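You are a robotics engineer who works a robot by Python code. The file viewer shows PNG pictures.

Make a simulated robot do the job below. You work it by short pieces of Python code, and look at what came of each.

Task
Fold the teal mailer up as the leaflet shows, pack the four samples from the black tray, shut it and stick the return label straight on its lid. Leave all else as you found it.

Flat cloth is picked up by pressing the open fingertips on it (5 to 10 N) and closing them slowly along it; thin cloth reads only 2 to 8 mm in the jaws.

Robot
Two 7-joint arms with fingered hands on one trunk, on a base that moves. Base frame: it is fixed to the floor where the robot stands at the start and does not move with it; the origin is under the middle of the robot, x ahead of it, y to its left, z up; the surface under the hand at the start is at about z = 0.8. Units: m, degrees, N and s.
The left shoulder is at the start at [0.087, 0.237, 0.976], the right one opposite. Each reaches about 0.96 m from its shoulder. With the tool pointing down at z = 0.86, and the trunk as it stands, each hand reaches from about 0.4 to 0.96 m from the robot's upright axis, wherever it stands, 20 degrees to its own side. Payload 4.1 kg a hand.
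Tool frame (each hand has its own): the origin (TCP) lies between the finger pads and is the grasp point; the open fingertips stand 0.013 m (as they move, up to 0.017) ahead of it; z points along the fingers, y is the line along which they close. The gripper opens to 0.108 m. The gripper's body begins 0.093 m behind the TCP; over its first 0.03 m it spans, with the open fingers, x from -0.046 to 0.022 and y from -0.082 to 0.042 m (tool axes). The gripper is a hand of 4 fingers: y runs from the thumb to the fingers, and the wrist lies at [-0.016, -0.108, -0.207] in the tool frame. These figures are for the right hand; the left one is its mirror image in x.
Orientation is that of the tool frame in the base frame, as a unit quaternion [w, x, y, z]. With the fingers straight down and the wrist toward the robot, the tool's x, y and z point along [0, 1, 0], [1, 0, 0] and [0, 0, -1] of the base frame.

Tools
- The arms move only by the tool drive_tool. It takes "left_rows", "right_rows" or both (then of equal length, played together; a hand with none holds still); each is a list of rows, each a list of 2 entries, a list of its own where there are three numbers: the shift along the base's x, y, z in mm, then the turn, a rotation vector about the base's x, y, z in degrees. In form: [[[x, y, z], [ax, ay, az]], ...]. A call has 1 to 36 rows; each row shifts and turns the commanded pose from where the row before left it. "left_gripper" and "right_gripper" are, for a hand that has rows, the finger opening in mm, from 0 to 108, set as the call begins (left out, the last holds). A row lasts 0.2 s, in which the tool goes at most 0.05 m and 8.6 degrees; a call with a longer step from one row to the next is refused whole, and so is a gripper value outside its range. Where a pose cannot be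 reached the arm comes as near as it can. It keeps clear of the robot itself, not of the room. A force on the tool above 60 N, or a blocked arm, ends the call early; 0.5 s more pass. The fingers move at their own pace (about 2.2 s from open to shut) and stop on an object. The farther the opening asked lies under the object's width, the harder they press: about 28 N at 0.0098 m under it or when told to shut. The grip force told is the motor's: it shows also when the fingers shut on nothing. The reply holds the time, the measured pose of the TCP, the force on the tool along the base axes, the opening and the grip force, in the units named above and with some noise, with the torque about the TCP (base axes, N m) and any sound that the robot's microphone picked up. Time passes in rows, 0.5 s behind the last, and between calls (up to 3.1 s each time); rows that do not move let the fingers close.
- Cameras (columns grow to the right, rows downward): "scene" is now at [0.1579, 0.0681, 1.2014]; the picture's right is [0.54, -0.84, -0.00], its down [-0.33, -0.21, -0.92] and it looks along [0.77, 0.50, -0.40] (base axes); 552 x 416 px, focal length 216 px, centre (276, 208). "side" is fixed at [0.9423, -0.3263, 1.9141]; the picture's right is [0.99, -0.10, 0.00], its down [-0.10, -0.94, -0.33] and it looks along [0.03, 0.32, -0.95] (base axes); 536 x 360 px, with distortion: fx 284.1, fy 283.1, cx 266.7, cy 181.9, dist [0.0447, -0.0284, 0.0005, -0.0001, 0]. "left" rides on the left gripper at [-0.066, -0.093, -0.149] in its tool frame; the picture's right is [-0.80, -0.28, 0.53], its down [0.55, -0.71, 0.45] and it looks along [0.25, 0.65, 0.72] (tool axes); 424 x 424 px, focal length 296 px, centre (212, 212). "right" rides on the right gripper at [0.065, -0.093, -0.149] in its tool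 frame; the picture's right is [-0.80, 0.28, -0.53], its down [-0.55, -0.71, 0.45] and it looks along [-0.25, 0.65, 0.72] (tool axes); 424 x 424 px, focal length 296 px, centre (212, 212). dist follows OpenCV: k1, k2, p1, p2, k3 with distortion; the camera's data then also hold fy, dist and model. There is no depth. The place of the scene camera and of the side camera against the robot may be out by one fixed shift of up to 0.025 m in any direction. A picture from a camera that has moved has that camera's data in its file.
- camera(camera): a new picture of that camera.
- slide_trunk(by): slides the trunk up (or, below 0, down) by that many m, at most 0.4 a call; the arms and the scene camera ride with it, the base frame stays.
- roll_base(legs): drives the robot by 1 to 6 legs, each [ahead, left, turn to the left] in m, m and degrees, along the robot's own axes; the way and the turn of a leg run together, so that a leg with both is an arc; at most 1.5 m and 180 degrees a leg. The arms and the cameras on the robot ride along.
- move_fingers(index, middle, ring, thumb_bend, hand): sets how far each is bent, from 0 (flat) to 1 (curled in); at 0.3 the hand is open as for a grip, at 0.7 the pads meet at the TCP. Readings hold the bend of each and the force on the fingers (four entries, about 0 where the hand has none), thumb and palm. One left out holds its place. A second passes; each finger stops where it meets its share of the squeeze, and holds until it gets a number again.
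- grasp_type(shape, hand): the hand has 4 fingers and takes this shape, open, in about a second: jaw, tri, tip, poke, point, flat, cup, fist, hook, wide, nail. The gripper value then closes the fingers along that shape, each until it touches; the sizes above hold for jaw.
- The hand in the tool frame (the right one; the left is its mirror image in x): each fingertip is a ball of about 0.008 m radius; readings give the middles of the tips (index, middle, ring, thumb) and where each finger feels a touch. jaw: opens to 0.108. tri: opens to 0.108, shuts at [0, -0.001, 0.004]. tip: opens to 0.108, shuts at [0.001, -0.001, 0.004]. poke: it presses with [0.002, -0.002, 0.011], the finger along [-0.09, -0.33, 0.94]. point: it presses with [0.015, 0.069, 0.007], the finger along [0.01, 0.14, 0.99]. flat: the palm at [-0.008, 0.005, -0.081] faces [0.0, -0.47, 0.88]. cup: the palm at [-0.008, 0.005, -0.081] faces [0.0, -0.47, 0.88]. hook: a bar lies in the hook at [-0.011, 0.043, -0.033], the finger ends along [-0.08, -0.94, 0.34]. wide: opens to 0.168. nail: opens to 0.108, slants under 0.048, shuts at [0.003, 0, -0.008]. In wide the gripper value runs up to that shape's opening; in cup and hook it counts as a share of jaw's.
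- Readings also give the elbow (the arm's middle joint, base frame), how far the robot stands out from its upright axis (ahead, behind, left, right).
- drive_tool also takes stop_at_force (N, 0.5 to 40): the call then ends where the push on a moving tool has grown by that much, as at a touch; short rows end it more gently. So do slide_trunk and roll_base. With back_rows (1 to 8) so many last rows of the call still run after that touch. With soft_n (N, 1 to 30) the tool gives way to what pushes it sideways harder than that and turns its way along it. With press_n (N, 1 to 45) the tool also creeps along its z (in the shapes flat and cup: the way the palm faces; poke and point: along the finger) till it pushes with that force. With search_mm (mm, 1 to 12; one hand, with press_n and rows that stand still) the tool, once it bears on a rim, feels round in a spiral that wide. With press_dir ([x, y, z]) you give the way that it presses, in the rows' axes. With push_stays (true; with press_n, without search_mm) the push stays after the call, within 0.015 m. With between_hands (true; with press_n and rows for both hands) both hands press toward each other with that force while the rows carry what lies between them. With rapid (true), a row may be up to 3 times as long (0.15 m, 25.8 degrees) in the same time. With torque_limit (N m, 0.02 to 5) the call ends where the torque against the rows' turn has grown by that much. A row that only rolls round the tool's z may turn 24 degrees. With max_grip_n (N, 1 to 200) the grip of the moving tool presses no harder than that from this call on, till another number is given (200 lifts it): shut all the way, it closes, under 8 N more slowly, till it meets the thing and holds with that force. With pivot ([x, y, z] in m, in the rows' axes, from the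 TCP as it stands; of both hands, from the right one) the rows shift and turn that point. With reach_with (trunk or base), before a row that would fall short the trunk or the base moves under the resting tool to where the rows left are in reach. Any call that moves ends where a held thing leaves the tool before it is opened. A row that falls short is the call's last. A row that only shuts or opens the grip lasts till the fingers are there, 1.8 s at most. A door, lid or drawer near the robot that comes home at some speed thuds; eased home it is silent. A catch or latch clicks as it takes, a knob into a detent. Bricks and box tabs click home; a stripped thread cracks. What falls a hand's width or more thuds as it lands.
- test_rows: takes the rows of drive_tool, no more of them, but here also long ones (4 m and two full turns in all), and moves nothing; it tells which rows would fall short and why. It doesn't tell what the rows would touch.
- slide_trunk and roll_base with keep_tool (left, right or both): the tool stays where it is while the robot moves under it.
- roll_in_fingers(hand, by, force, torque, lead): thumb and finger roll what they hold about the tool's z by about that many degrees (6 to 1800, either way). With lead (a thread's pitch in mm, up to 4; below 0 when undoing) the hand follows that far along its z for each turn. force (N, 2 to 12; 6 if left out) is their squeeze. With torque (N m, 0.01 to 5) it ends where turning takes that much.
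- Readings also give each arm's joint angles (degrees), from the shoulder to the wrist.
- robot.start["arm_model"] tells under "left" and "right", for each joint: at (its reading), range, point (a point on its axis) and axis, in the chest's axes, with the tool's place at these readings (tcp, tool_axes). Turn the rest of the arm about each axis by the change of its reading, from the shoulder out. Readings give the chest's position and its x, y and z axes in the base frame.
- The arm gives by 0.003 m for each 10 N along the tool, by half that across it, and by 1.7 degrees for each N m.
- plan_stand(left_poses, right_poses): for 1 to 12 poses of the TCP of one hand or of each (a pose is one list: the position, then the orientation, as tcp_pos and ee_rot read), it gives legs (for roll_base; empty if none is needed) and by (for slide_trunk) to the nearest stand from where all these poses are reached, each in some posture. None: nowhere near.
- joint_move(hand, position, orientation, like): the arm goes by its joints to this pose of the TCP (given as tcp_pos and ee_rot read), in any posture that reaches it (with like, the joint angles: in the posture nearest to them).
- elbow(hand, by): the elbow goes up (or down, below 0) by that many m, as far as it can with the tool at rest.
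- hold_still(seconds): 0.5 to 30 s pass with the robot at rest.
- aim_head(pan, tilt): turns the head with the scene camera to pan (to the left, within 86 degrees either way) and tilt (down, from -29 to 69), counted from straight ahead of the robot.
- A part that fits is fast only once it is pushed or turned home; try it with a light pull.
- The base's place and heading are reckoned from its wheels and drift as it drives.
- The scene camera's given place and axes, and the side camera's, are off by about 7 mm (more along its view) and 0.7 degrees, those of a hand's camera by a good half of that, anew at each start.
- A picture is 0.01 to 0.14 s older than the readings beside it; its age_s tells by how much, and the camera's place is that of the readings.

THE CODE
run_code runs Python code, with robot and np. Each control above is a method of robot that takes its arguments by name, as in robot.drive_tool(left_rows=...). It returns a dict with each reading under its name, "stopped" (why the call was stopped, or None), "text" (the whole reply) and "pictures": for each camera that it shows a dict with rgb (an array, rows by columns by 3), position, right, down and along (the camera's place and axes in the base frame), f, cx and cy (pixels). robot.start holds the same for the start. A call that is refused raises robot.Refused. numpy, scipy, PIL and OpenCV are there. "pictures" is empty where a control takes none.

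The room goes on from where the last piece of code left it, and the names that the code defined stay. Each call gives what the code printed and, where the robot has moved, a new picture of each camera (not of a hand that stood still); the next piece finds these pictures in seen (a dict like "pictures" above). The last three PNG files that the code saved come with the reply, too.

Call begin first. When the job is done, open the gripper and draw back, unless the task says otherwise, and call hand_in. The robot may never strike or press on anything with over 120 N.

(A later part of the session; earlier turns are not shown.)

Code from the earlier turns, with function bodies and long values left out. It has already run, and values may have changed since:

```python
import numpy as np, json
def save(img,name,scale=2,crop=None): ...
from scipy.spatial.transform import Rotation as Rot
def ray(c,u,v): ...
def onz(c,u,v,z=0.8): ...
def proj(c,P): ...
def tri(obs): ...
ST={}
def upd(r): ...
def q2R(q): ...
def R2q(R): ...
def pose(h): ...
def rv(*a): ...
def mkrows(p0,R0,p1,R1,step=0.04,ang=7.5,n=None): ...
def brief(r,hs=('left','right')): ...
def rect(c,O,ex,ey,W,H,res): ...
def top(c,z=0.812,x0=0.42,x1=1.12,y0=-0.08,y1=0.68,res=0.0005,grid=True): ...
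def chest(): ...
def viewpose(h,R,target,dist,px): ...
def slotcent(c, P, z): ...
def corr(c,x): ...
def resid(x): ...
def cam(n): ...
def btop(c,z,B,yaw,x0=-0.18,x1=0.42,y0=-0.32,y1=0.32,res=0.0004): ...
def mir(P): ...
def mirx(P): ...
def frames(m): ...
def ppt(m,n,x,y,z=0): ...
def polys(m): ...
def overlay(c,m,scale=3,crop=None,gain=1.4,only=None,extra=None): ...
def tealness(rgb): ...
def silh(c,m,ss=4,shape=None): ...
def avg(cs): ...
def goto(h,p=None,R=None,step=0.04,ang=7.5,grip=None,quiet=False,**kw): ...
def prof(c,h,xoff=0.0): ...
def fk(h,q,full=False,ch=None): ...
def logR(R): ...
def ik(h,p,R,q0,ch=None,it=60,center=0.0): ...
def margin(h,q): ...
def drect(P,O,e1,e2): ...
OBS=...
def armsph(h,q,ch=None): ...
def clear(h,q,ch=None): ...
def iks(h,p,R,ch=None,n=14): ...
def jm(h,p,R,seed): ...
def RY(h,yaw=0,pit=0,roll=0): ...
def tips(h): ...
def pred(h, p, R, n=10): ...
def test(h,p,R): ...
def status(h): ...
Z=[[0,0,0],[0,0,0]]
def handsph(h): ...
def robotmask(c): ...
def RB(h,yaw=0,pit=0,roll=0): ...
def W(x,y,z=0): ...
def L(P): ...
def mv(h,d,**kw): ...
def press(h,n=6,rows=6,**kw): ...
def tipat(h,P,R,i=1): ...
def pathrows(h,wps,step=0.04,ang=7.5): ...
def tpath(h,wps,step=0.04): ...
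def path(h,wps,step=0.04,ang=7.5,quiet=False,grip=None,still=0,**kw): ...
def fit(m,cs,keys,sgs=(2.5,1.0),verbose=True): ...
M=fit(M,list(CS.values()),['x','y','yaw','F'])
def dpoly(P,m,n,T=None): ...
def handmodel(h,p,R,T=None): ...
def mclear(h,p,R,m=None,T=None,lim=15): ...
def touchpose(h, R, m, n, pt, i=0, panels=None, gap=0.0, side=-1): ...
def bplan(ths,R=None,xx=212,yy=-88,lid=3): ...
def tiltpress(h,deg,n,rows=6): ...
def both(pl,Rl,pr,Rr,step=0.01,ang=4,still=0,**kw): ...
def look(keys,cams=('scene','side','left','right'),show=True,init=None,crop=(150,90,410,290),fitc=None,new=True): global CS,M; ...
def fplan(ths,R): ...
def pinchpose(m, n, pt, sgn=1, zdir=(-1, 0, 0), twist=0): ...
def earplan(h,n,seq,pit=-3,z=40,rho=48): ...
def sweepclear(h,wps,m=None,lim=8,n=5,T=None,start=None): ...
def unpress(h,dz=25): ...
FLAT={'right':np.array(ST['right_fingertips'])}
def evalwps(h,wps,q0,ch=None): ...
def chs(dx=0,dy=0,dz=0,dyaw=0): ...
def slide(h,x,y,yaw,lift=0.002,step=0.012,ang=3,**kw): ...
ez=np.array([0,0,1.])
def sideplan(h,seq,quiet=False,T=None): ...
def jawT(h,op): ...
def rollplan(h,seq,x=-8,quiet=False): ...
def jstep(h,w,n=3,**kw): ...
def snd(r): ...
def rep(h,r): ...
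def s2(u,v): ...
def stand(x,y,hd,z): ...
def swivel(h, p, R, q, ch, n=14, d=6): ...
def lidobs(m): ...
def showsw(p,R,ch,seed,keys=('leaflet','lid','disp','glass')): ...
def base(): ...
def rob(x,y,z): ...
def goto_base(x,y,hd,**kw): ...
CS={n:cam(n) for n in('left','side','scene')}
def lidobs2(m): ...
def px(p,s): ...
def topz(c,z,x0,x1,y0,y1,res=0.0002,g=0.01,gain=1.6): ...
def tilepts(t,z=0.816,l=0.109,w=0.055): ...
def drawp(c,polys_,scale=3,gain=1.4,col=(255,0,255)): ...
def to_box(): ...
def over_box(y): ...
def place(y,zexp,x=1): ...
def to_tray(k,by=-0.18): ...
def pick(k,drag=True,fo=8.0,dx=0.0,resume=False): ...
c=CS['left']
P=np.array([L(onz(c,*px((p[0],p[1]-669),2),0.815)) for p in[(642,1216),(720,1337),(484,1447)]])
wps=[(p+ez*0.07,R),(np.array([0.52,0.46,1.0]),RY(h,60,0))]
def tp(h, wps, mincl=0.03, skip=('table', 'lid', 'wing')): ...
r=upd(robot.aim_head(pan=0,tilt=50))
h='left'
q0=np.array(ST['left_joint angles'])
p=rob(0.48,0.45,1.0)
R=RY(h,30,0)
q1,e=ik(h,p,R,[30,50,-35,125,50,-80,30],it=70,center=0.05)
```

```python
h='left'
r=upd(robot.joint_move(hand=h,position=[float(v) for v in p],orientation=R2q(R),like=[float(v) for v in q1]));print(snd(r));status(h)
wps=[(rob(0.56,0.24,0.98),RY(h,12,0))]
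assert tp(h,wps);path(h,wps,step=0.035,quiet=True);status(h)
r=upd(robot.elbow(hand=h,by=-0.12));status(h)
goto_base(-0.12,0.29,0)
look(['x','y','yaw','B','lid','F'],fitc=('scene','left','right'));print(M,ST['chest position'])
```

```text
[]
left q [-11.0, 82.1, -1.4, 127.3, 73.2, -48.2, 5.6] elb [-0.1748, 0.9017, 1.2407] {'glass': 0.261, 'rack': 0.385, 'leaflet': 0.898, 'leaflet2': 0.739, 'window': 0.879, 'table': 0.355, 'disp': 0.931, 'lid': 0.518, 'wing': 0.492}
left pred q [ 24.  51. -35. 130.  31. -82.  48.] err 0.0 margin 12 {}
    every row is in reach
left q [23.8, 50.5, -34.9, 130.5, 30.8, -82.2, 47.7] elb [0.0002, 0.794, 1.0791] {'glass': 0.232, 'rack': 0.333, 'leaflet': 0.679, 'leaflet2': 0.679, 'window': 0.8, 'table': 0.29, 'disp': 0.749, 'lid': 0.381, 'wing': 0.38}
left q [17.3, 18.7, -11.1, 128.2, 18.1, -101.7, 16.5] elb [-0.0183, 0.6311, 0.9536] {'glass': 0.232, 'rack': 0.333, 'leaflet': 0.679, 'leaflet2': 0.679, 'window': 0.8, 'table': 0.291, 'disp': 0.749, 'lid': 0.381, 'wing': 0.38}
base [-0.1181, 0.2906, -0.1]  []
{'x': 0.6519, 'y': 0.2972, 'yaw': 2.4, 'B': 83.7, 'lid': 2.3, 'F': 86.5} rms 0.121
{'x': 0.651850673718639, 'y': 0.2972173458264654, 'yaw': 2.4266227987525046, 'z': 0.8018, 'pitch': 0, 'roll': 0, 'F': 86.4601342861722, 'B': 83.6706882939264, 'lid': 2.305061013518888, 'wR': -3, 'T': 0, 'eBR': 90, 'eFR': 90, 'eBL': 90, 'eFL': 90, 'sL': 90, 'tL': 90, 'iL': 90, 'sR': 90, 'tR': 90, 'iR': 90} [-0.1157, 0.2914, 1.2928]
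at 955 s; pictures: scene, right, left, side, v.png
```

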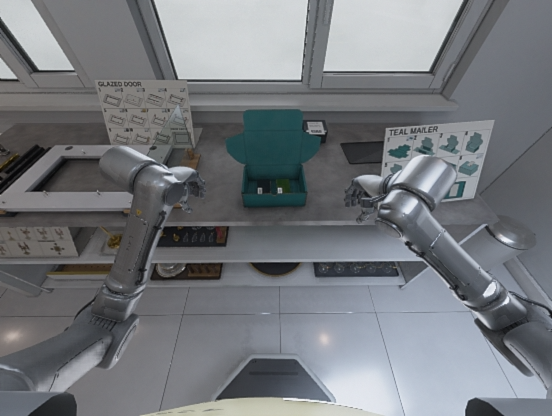

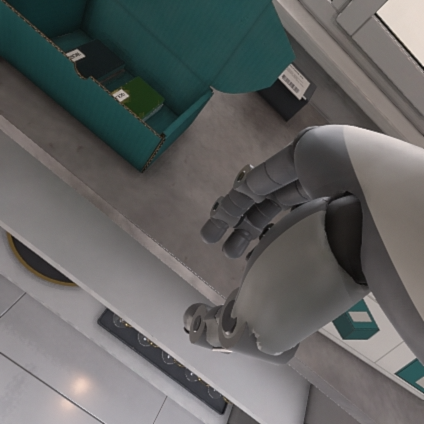

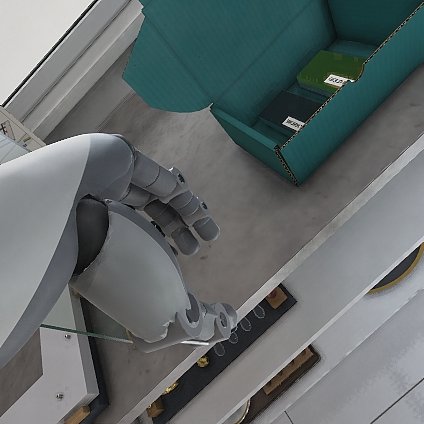

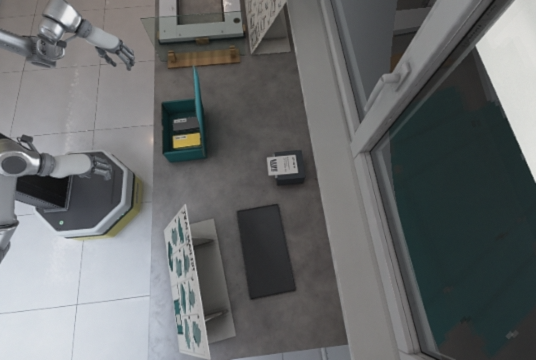

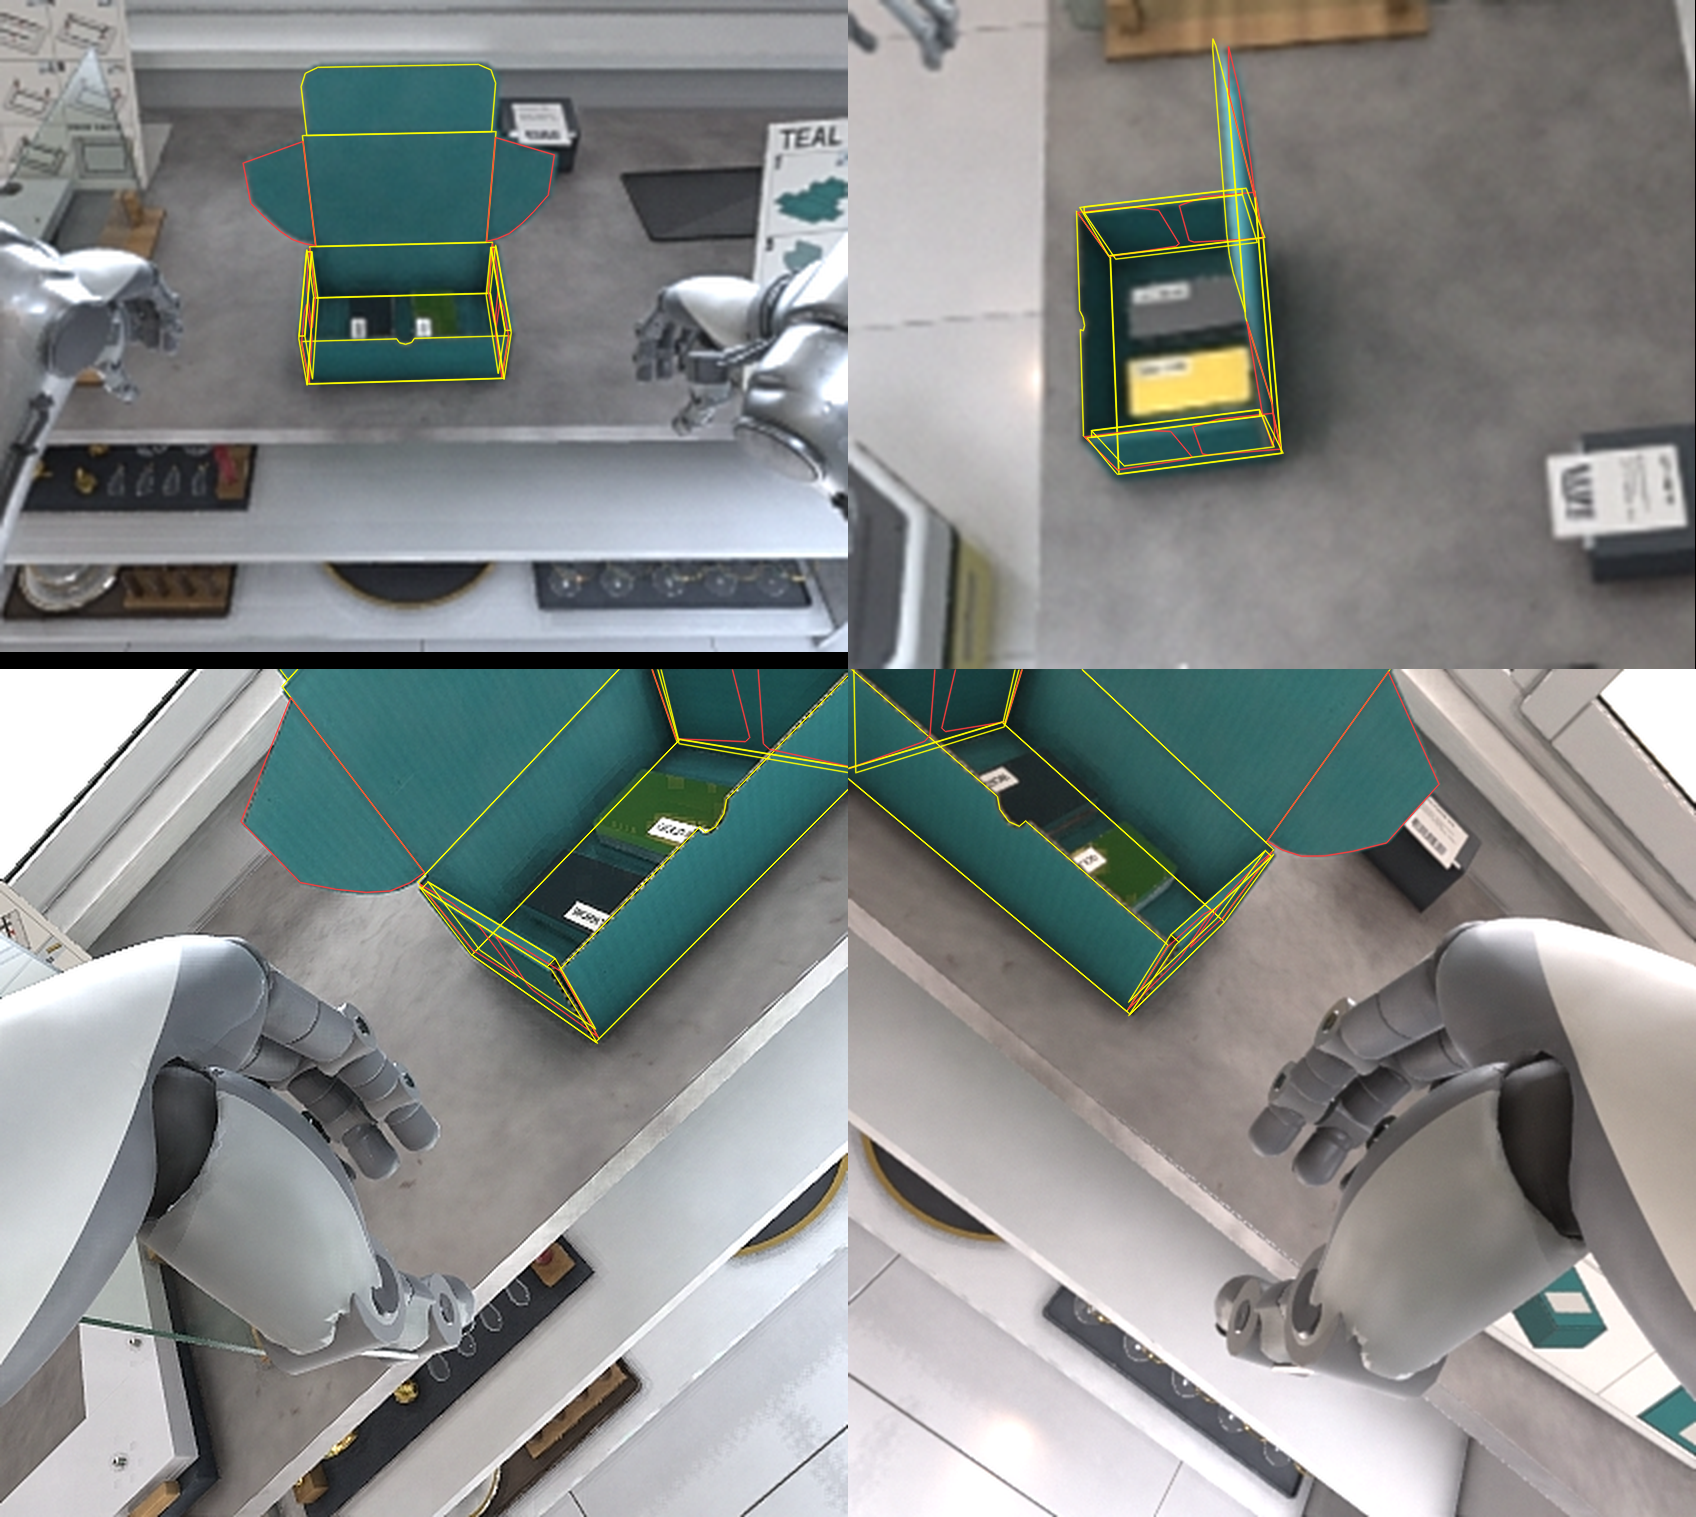

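```python
M.update(B=85,lid=0.8,F=87);OBS.update(lidobs2(M))
ey=rv(0,0,M['yaw'])@[0,1,0];ex=rv(0,0,M['yaw'])@[1,0,0]
class shape_as:
    def __init__(s,h,T):s.h=h;s.T=T
    def __enter__(s):s.sv=ST[s.h+'_fingertips'];ST[s.h+'_fingertips']=np.array(s.T).tolist()
    def __exit__(s,*a):ST[s.h+'_fingertips']=s.sv
def wingplan(h,seq,pit=8,s=84,d=52,quiet=False):
    n='wL' if h=='left' else 'wR';sy=1 if h=='left' else -1;out=[]
    for a,yw,i in seq:
        R=RB(h,yw,pit);m=dict(M,**{n:a});p=touchpose(h,R,m,n,(157.5+s,sy*(109.5+d)),i,[n]);out.append((p,R))
        if not quiet:print(a,L(p+R@np.array(ST[h+'_fingertips'][i])).round(),mclear(h,p,R,m,lim=14))
    return out
def handgap(pl,Rl,Tl,pr,Rr,Tr):
    S,N=handmodel('left',pl,Rl,Tl);S2,N2=handmodel('right',pr,Rr,Tr);d=np.linalg.norm(S[:,None,:3]-S2[None,:,:3],axis=2)-S[:,None,3]-S2[None,:,3];i,j=np.unravel_index(d.argmin(),d.shape);return round(float(d.min()),3),N[i],N2[j]
WSEQ=[(15,54,0),(35,58,0),(55,63,0),(75,70,1),(95,78,1),(110,82,1),(124,84,1)]
for h,o in(('right','left'),('left','right')):
    sy=1 if h=='left' else -1
    with shape_as(h,FLAT[h]):wp=wingplan(h,WSEQ)
    pp,Rp=pinchpose(M,'T',(333,sy*50),1,twist=0)
    print('pinch',L(pp).round(),mclear(o,pp,Rp,T=jawT(o,40),lim=10))
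    print([handgap(*( (pp,Rp,jawT(o,3),*w,FLAT[h]) if o=='left' else (*w,FLAT[h],pp,Rp,jawT(o,3)))) for w in wp[::3]])
    for bx,z in((-0.05,1.29),(0.02,1.29),(0.02,1.38)):
        ch=stand(bx,0.29,0,z);print(bx,z,evalwps(h,wp,[45,50,-55,100,60,-60,0],ch),evalwps(o,[(pp+ez*0.09,Rp),(pp,Rp)],[50,30,-50,90,30,-70,40],ch))
```

```text
15 [  94. -164.  166.] {'wR': ('Id', 0)}
35 [  71. -160.  168.] {'wR': ('Id', 0)}
55 [  53. -147.  169.] {'wR': ('It', 0)}
75 [  42. -132.  170.] {'wR': ('Mt', 0)}
95 [  37. -115.  170.] {'wR': ('Mt', 0)}
110 [  38. -101.  170.] {'wR': ('Mt', 0)}
124 [ 40. -91. 170.] {'wR': ('Rt', 0)}
pinch [ 98. -50. 257.] {}
[(0.106, 'It', 'Id'), (0.103, 'It', 'Rd'), (0.064, 'Tt', 'Rd')]
-0.05 1.29 (array([ 63.,  41., -53.,  71.,  94., -75., -52.]), np.float64(0.0), 40, {'leaflet': 0.068, 'lid': 0.061, 'wing': 0.041}) (array([ 76.,  13., -58.,  62.,  41., -80.,  62.]), np.float64(0.0002), 29, {'lid': 0.015, 'wing': 0.11})
0.02 1.29 (array([ 57.,  50., -54.,  92.,  92., -71., -41.]), np.float64(0.0003), 42, {'leaflet': 0.068, 'lid': 0.061, 'wing': 0.041}) (array([ 73.,  21., -64.,  84.,  43., -87.,  75.]), np.float64(0.0002), 22, {'lid': 0.015, 'wing': 0.11})
0.02 1.38 (array([ 52.,  45., -57.,  85.,  89., -65., -46.]), np.float64(0.0), 49, {'leaflet': 0.068, 'lid': 0.061, 'wing': 0.041}) (array([ 64.,  16., -63.,  79.,  33., -82.,  73.]), np.float64(0.0001), 25, {'lid': 0.015, 'wing': 0.11})
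15 [ 94. 164. 166.] {'wL': ('Id', 0)}
35 [ 71. 160. 168.] {'wL': ('Id', 0)}
55 [ 53. 147. 169.] {'wL': ('It', 0)}
75 [ 42. 132. 170.] {'wL': ('Mt', 0)}
95 [ 37. 115. 170.] {'wL': ('Mt', 0)}
110 [ 38. 101. 170.] {'wL': ('Mt', 0)}
124 [ 40.  91. 170.] {'wL': ('Rt', 0)}
pinch [ 98.  50. 257.] {}
[(0.106, 'Id', 'It'), (0.103, 'Rd', 'It'), (0.064, 'Rd', 'Tt')]
-0.05 1.29 (array([ 60.,  46., -53.,  79.,  93., -72., -44.]), np.float64(0.0), 43, {'glass': 0.078, 'lid': 0.061, 'wing': 0.041}) (array([ 76.,  12., -59.,  61.,  42., -78.,  59.]), np.float64(0.0003), 31, {'lid': 0.015, 'wing': 0.11})
0.02 1.29 (array([ 54.,  54., -53.,  98.,  90., -68., -34.]), np.float64(0.0003), 37, {'glass': 0.078, 'lid': 0.061, 'wing': 0.041}) (array([ 74.,  20., -64.,  83.,  44., -85.,  72.]), np.float64(0.0002), 24, {'lid': 0.015, 'wing': 0.11})
0.02 1.38 (array([ 49.,  49., -56.,  91.,  86., -62., -40.]), np.float64(0.0), 43, {'glass': 0.078, 'lid': 0.061, 'wing': 0.041}) (array([ 65.,  15., -64.,  78.,  34., -80.,  69.]), np.float64(0.0001), 27, {'lid': 0.015, 'wing': 0.11})
at 955 s; pictures: none, as the robot has not moved
```

```python
import inspect
print(M)
print(base())
```

```text
{'x': 0.651850673718639, 'y': 0.2972173458264654, 'yaw': 2.4266227987525046, 'z': 0.8018, 'pitch': 0, 'roll': 0, 'F': 87, 'B': 85, 'lid': 0.8, 'wR': -3, 'T': 0, 'eBR': 90, 'eFR': 90, 'eBL': 90, 'eFL': 90, 'sL': 90, 'tL': 90, 'iL': 90, 'sR': 90, 'tR': 90, 'iR': 90}
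[-0.1181  0.2906 -0.1   ]
at 955 s; pictures: none, as the robot has not moved
```

```python
look(None)
status()
```

```text
Traceback (most recent call last):
  File "code134", line 2, in <module>
    status()
    ~~~~~~^^
TypeError: status() missing 1 required positional argument: 'h'
at 955 s; pictures: v.png
```

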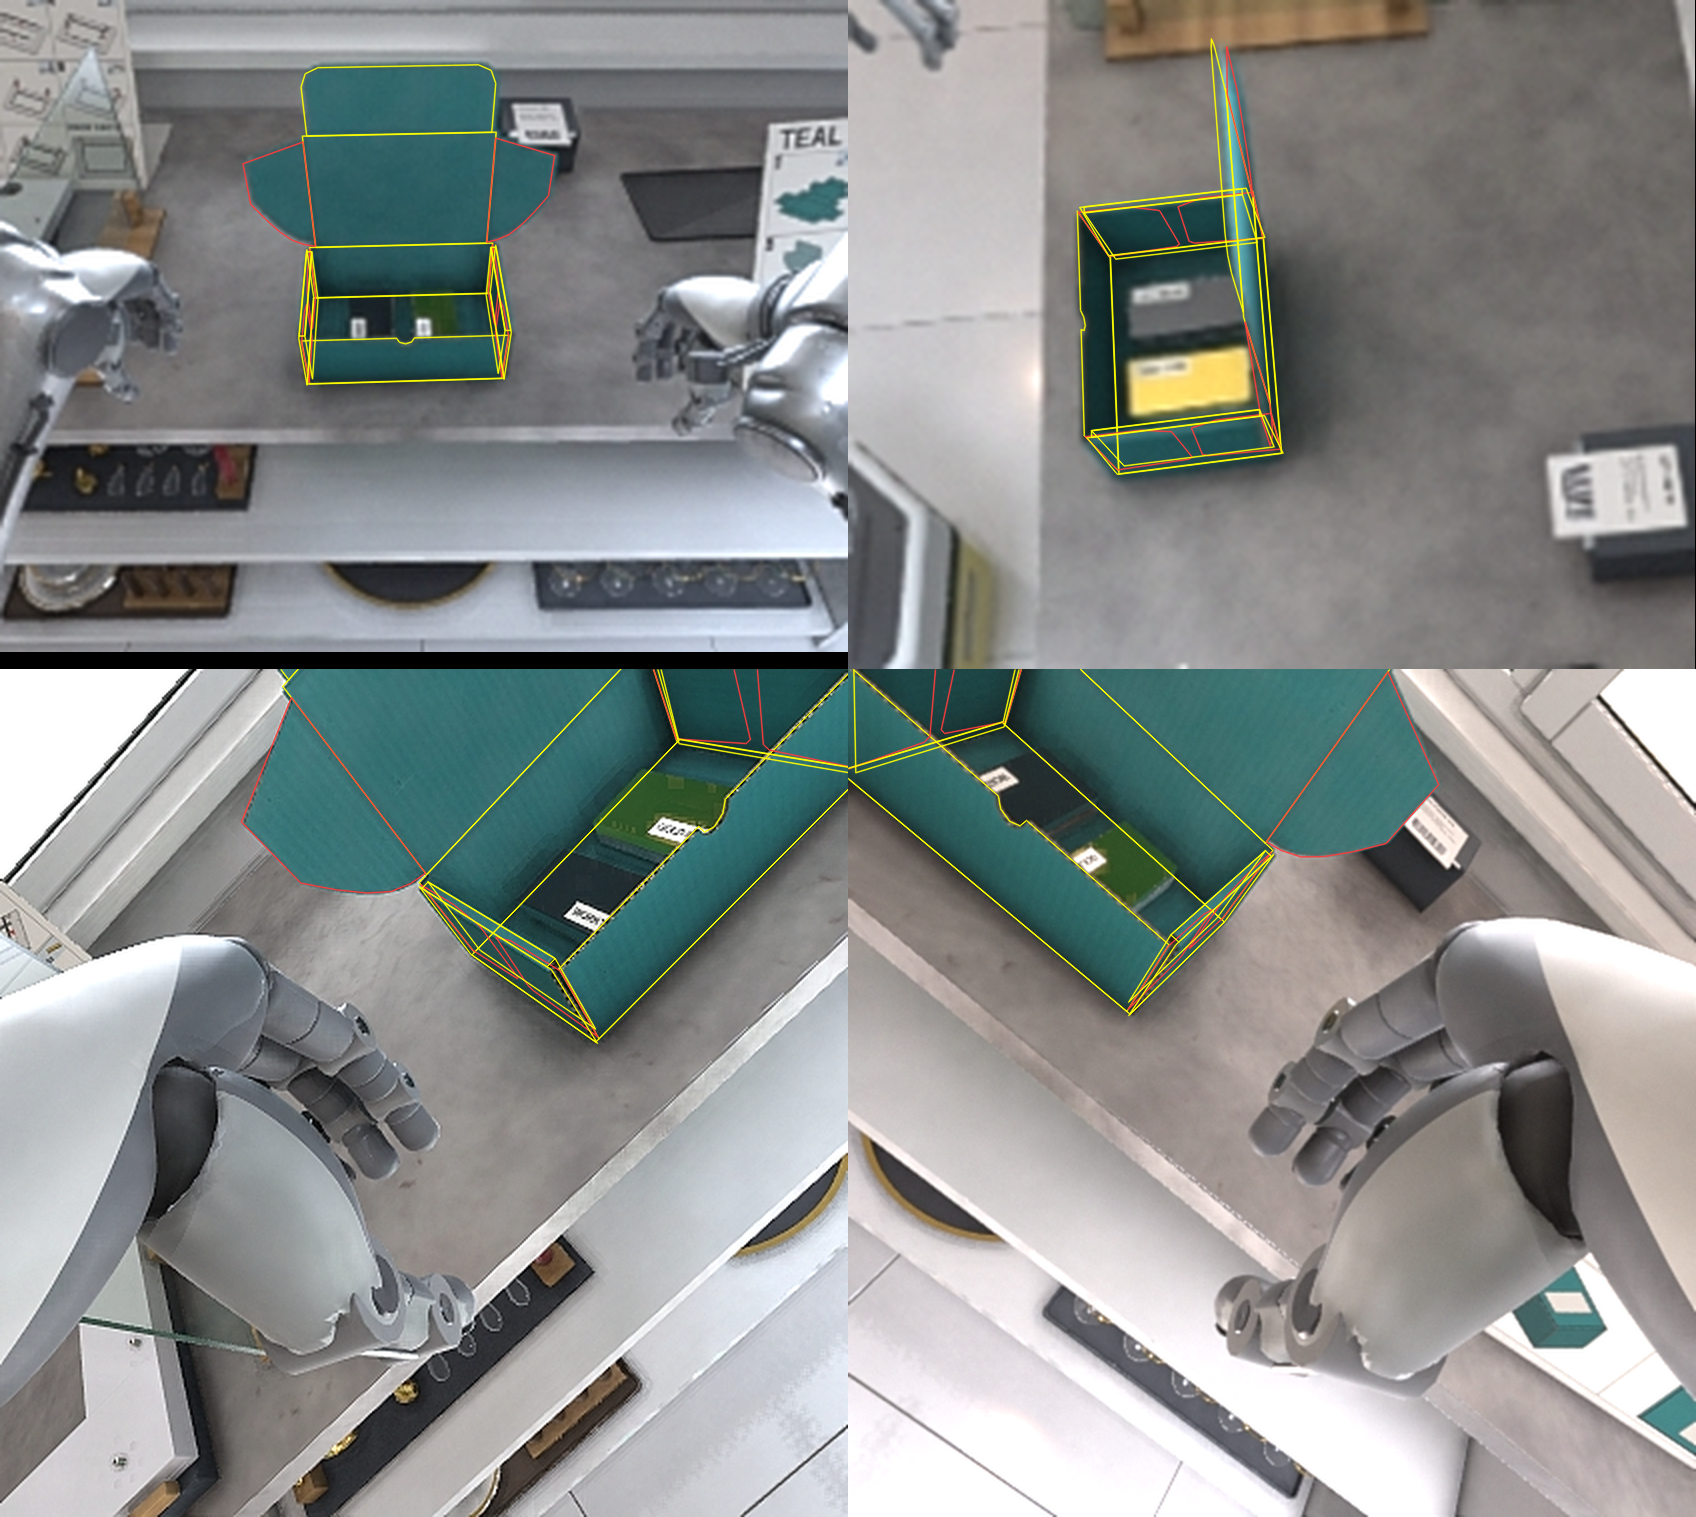

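```python
OBS.update(lidobs2(M))
for h in('left','right'):
    status(h)
    for dx in (0.06,0.12):
        print(dx,clear(h,ST[h+'_joint angles'],chs(dx=dx)))
print(pose('left')[0],pose('right')[0])
```

```text
left q [17.3, 18.8, -11.2, 128.3, 18.0, -101.8, 16.5] elb [0.0997, 0.6445, 0.9558] {'glass': 0.146, 'rack': 0.269, 'leaflet': 0.641, 'leaflet2': 0.572, 'window': 0.679, 'table': 0.249, 'disp': 0.658, 'lid': 0.279, 'wing': 0.259}
0.06 {'glass': 0.126, 'rack': 0.252, 'leaflet': 0.623, 'leaflet2': 0.522, 'window': 0.619, 'table': 0.244, 'disp': 0.613, 'lid': 0.225, 'wing': 0.202}
0.12 {'glass': 0.12, 'rack': 0.247, 'leaflet': 0.609, 'leaflet2': 0.473, 'window': 0.559, 'table': 0.244, 'disp': 0.571, 'lid': 0.175, 'wing': 0.148}
right q [18.7, 38.3, -26.9, 138.0, 24.8, -98.0, 42.7] elb [0.0991, -0.1676, 1.0104] {'glass': 0.609, 'rack': 0.63, 'leaflet': 0.281, 'leaflet2': 0.862, 'window': 0.721, 'table': 0.272, 'disp': 0.577, 'lid': 0.33, 'wing': 0.318}
0.06 {'glass': 0.587, 'rack': 0.618, 'leaflet': 0.237, 'leaflet2': 0.826, 'window': 0.661, 'table': 0.26, 'disp': 0.522, 'lid': 0.275, 'wing': 0.261}
0.12 {'glass': 0.571, 'rack': 0.612, 'leaflet': 0.195, 'leaflet2': 0.792, 'window': 0.601, 'table': 0.258, 'disp': 0.468, 'lid': 0.222, 'wing': 0.206}
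[0.4415 0.5264 0.981 ] [0.3997 0.0705 0.9955]
at 955 s; pictures: none, as the robot has not moved
```

```python
goto_base(0.0,0.29,0)
look(['x','y','yaw','lid','wR','wL','T'],fitc=('scene','left','right'),crop=(110,30,440,290))
print({k:round(float(M[k]),3) for k in ['x','y','yaw','lid','wR','wL','T','B','F']})
```

```text
base [-0.0023, 0.2898, -0.1]  []
{'x': 0.6516, 'y': 0.2982, 'yaw': 2.8, 'lid': -0.5, 'wR': 2.6, 'wL': -0.4, 'T': 3.0} rms 0.122
{'x': 0.652, 'y': 0.298, 'yaw': 2.813, 'lid': -0.544, 'wR': 2.614, 'wL': -0.376, 'T': 3.048, 'B': 85.0, 'F': 87.0}
at 956 s; pictures: scene, right, left, side, v.png
```

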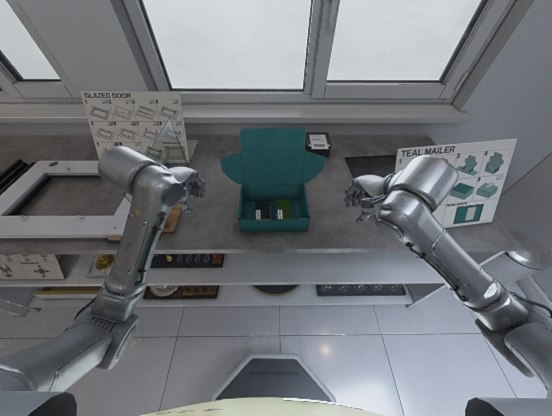

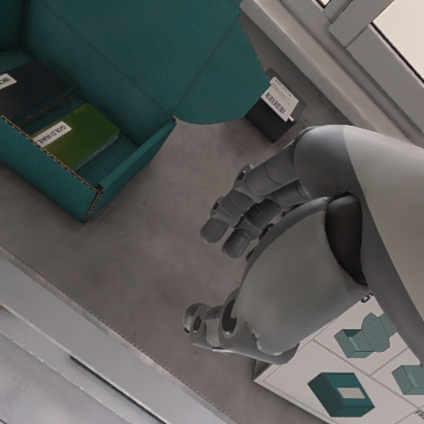

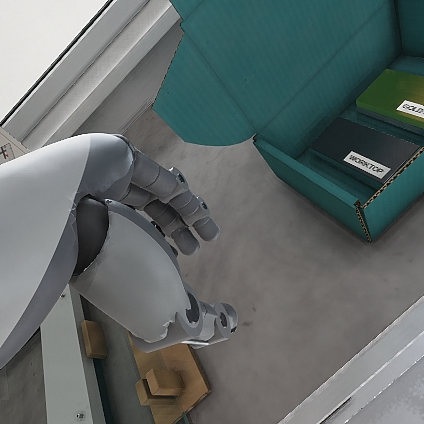

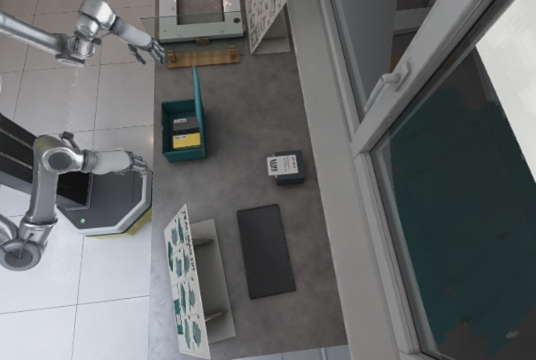

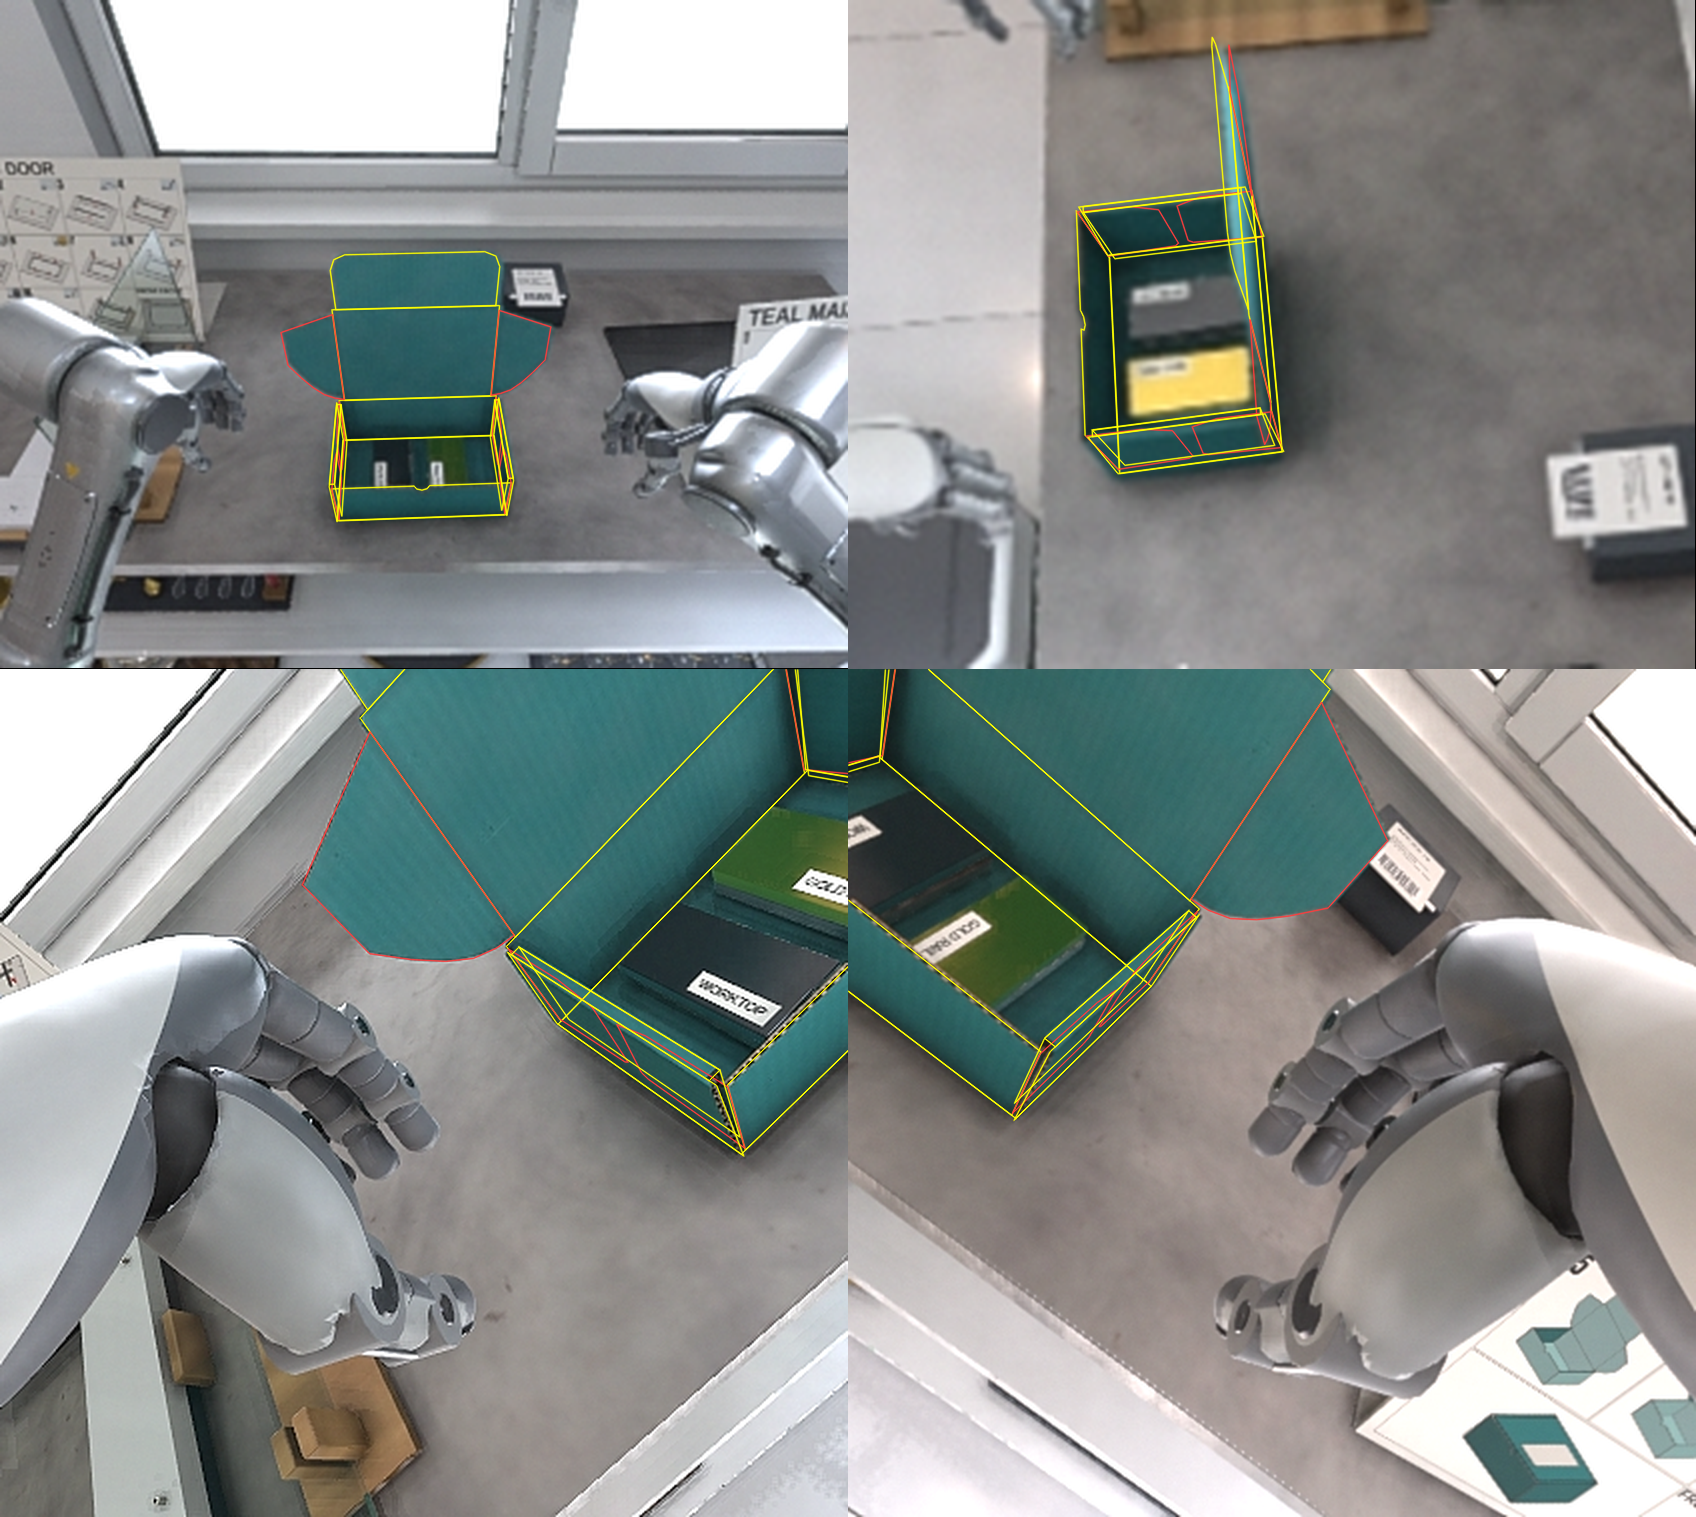

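```python
M.update(wR=0,wL=0,T=1.5,lid=0)
OBS.update(lidobs2(M))
pp,Rp=pinchpose(M,'T',(333,-50),1)
print(pp,Rp.round(2))
pl,Rl=pose('left')
wl=[(np.array([0.58,0.47,1.19]),Rl),(pp+[0,0,0.11],Rp),(pp,Rp)]
print(tp('left',wl))
sweepclear('left',wl,T=jawT('left',45),lim=20)
with shape_as('right',FLAT['right']):
    wr=wingplan('right',[(-12,52,0)],pit=14)+wingplan('right',WSEQ)
    for p,R in wr: print(p.round(3),handgap(pp,Rp,jawT('left',2),p,R,FLAT['right']))
    print(evalwps('right',wr,ST['right_joint angles']))
```

```text
[0.7541 0.2532 1.0573] [[-0.05  1.   -0.06]
 [ 1.    0.05 -0.  ]
 [ 0.   -0.06 -1.  ]]
left pred q [ 67.  12. -49.  74.  29. -90.  62.] err 0.0003 margin 1 {'glass': 0.109, 'lid': 0.014, 'wing': 0.11}
    every row is in reach
True
sweep [{}, {}, {'T': ('Tt', 19)}]
-12 [ 143. -152.  162.] {'wR': ('Tt', 0)}
15 [  96. -165.  166.] {'wR': ('Id', 0)}
35 [  72. -160.  168.] {'wR': ('Id', 0)}
55 [  54. -147.  169.] {'wR': ('It', 0)}
75 [  43. -132.  170.] {'wR': ('Mt', 0)}
95 [  38. -115.  171.] {'wR': ('Mt', 0)}
110 [  39. -101.  171.] {'wR': ('Mt', 0)}
124 [ 41. -91. 171.] {'wR': ('Rt', 0)}
[0.753 0.063 0.965] (0.095, 'It', 'Id')
[0.71  0.046 0.959] (0.106, 'It', 'Id')
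[0.693 0.047 0.961] (0.107, 'It', 'Id')
[0.682 0.056 0.962] (0.103, 'It', 'Id')
[0.657 0.06  0.965] (0.103, 'It', 'Rd')
[0.667 0.072 0.966] (0.086, 'It', 'Rd')
[0.674 0.084 0.966] (0.073, 'Tt', 'Rd')
[0.68  0.093 0.965] (0.064, 'Tt', 'Rd')
(array([ 53.,  41., -41.,  84.,  85., -81., -46.]), np.float64(0.0002), 34, {'leaflet': 0.068, 'lid': 0.062, 'wing': 0.03})
at 956 s; pictures: scene, side
```

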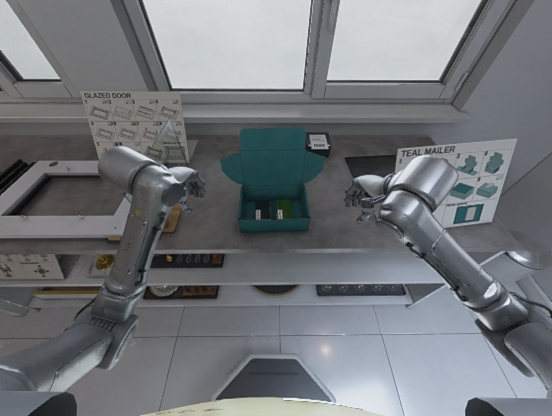

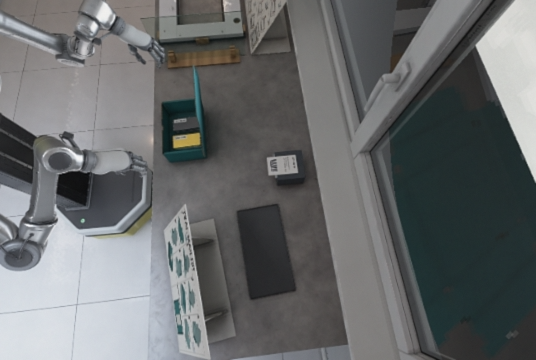

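```python
pl,Rl=pose('left')
e_y=rv(0,0,M['yaw'])@[0,1,0]
wl=[(np.array([0.62,0.49,1.085]),RY('left',5,0)),(pp+e_y*0.215+[0,0,0.028],Rp)]
wl2=[(pp+[0,0,0.028],Rp),(pp,Rp)]
ok=tp('left',wl+wl2)
sweepclear('left',wl+wl2,T=jawT('left',60),lim=25)
assert ok
path('left',wl,grip=60,step=0.03)
look(None)
```

```text
left pred q [ 61.  -2. -26.  69.   6. -94.  45.] err 0.0 margin 1 {'glass': 0.13, 'lid': 0.014, 'wing': 0.11}
    every row is in reach
sweep [{}, {}, {}, {}]
left p [0.7456 0.4713 1.083 ] F [0.1, -0.7, 0.2] op 0.0599 gf 0.1 ff [0.1, 0.1, 0.0, 0.1, 0.1, 0.0]
  TXT: left joints allow a turn about the tool's z of: [110.0, -110.0]
  err mm [ 2.   3.4 -2.3] deg [-0.   0.3  0. ] meanF None touch None
at 959 s; pictures: scene, left, side, v.png
```

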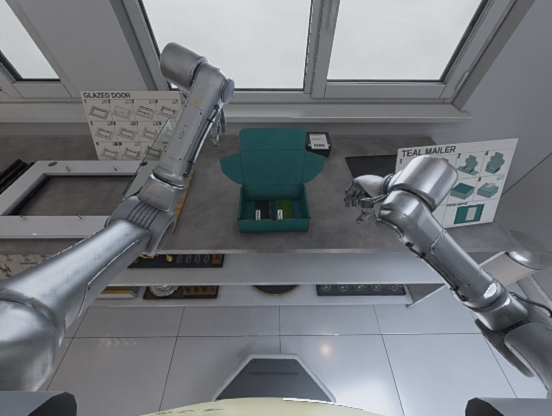

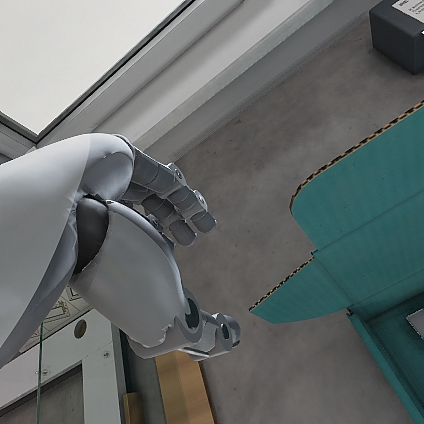

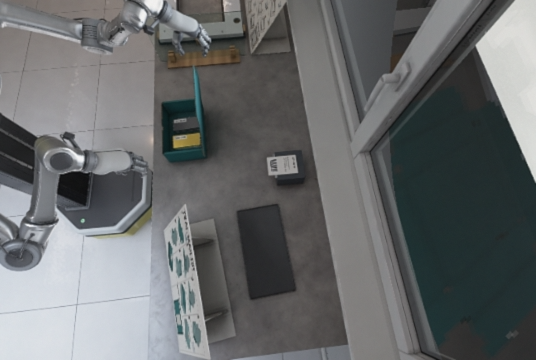

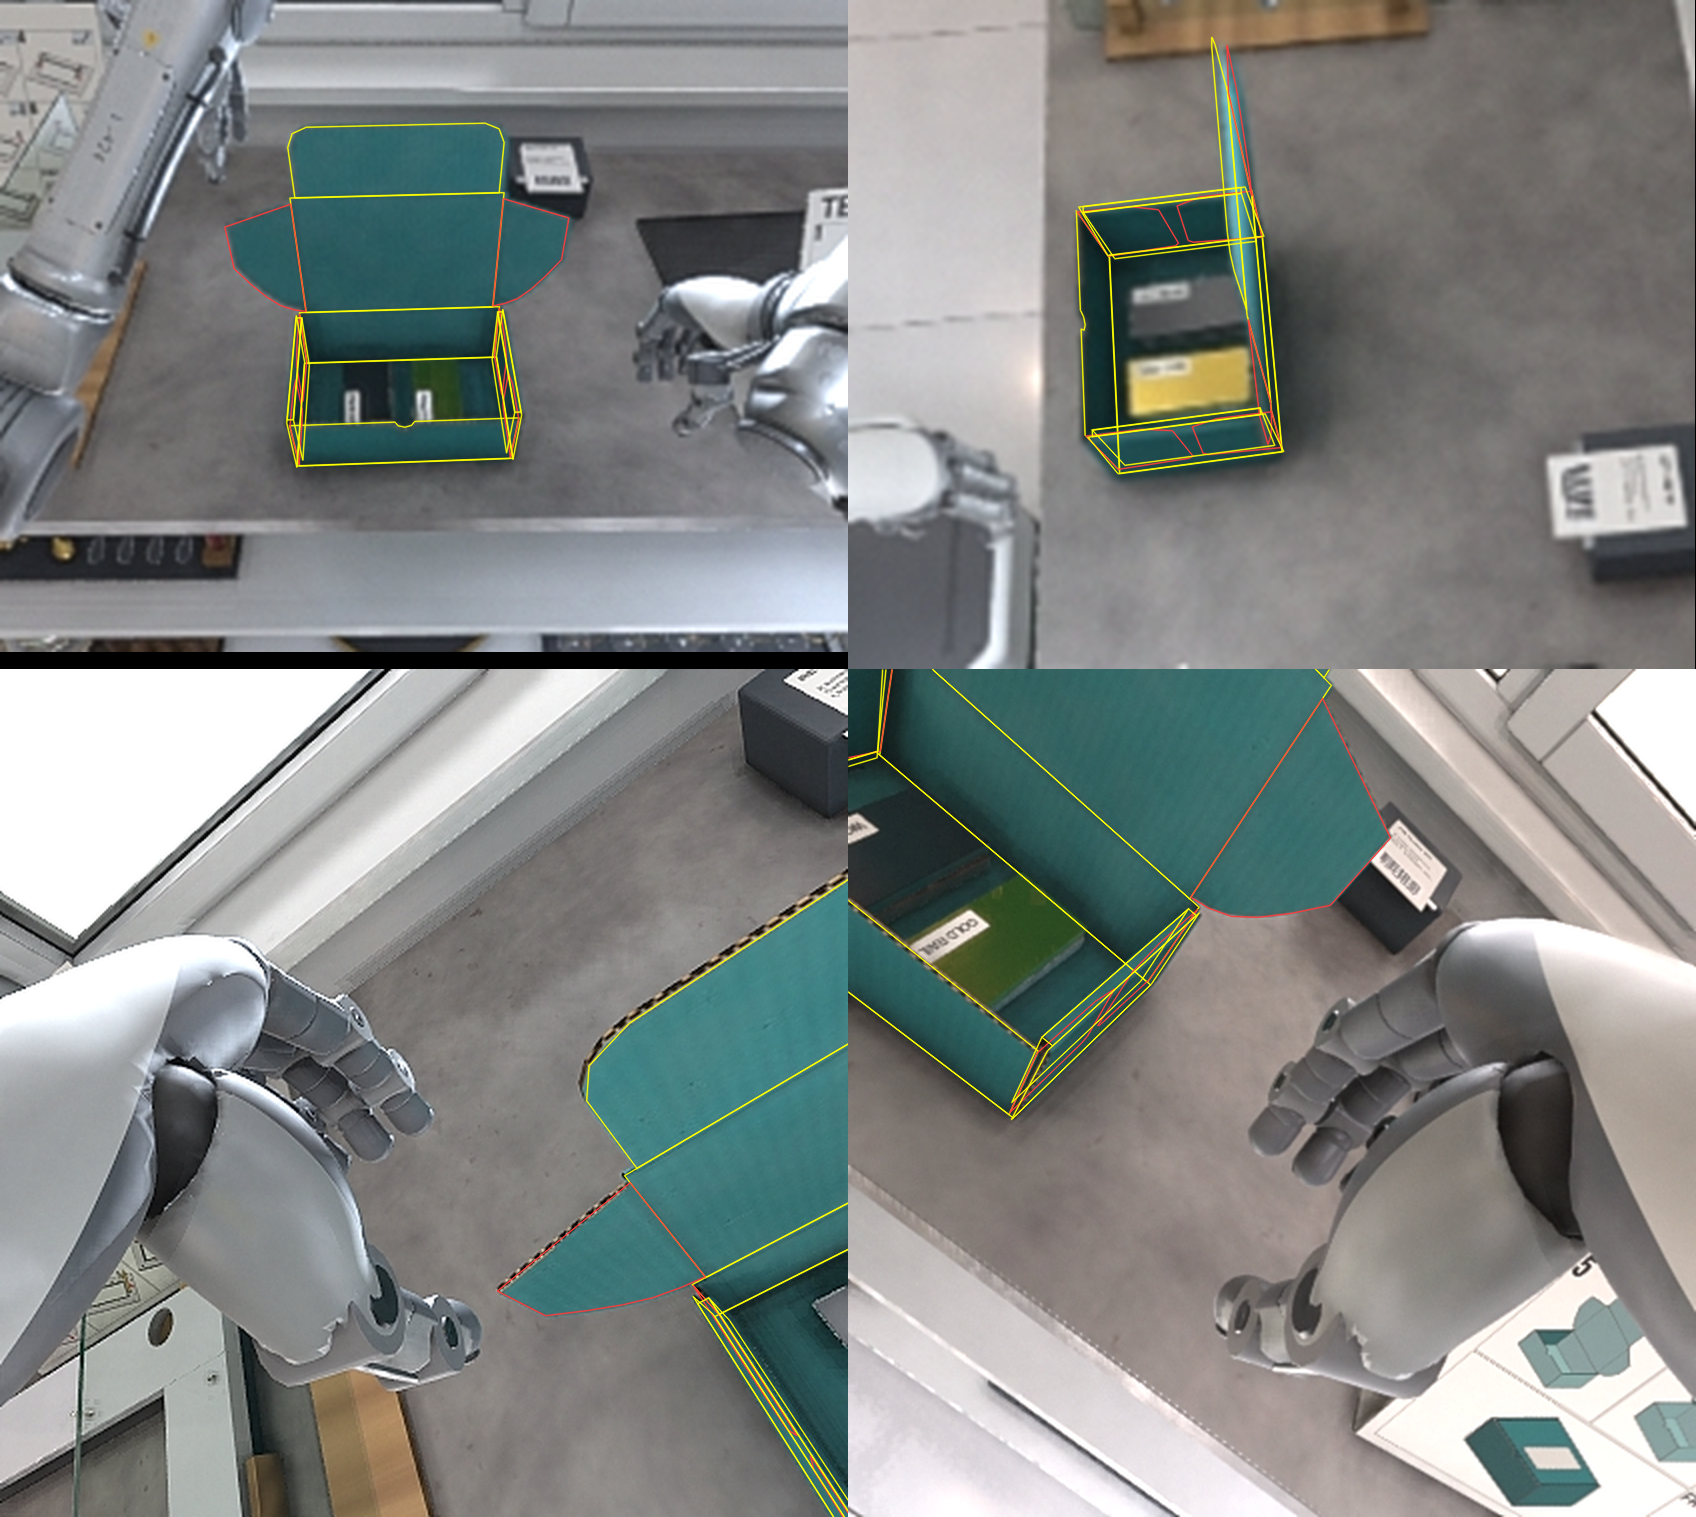

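```python
path('left',wl2,step=0.025,still=2,stop_at_force=5) if False else path('left',wl2,step=0.02,still=2)
status('left')
r=upd(robot.grasp_type(shape='flat',hand='right'));print(np.round(ST['right_fingertips'],3))
w0=wingplan('right',[(-12,52,0)],pit=14)
wr=wingplan('right',WSEQ,quiet=True)
p0,R0=w0[0]
pre=[(np.array([0.60,0.03,1.02]),RB('right',35,14)),(p0+[0,-0.045,0.035],R0),(p0+[0,-0.02,0.0],R0)]
print(tp('right',pre+wr))
sweepclear('right',pre+wr[:1],lim=25)
```

```text
left p [0.7523 0.251  1.0576] F [0.8, -0.3, 0.4] op 0.0599 gf 0.1 ff [0.0, 0.0, 0.0, 0.0, 0.1, 0.1]
  TXT: left joints allow a turn about the tool's z of: [100.0, -60.0]
  err mm [-1.8 -2.2  0.3] deg [ 0.2 -0.2 -0.1] meanF [0.04, -0.09, 0.0] touch None
left q [67.2, 12.9, -49.8, 77.1, 30.0, -91.5, 63.6] elb [0.4474, 0.514, 1.165] {'glass': 0.169, 'rack': 0.326, 'leaflet': 0.291, 'leaflet2': 0.526, 'window': 0.366, 'table': 0.306, 'disp': 0.342, 'lid': 0.015, 'wing': 0.112}
[[ 0.012  0.1   -0.023]
 [-0.011  0.112 -0.018]
 [-0.035  0.098 -0.018]
 [ 0.013  0.05  -0.026]]
-12 [ 141. -152.  162.] {'wR': ('Tt', 0)}
right pred q [ 50.  36. -32.  85.  78. -88. -45.] err 0.0003 margin 12 {'leaflet': 0.068, 'lid': 0.056, 'wing': 0.04}
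    every row is in reach
True
sweep [{}, {'wR': ('It', 7)}, {'wR': ('Tt', 23)}, {'wR': ('Id', -11)}]
at 963 s; pictures: scene, right, left, side
```

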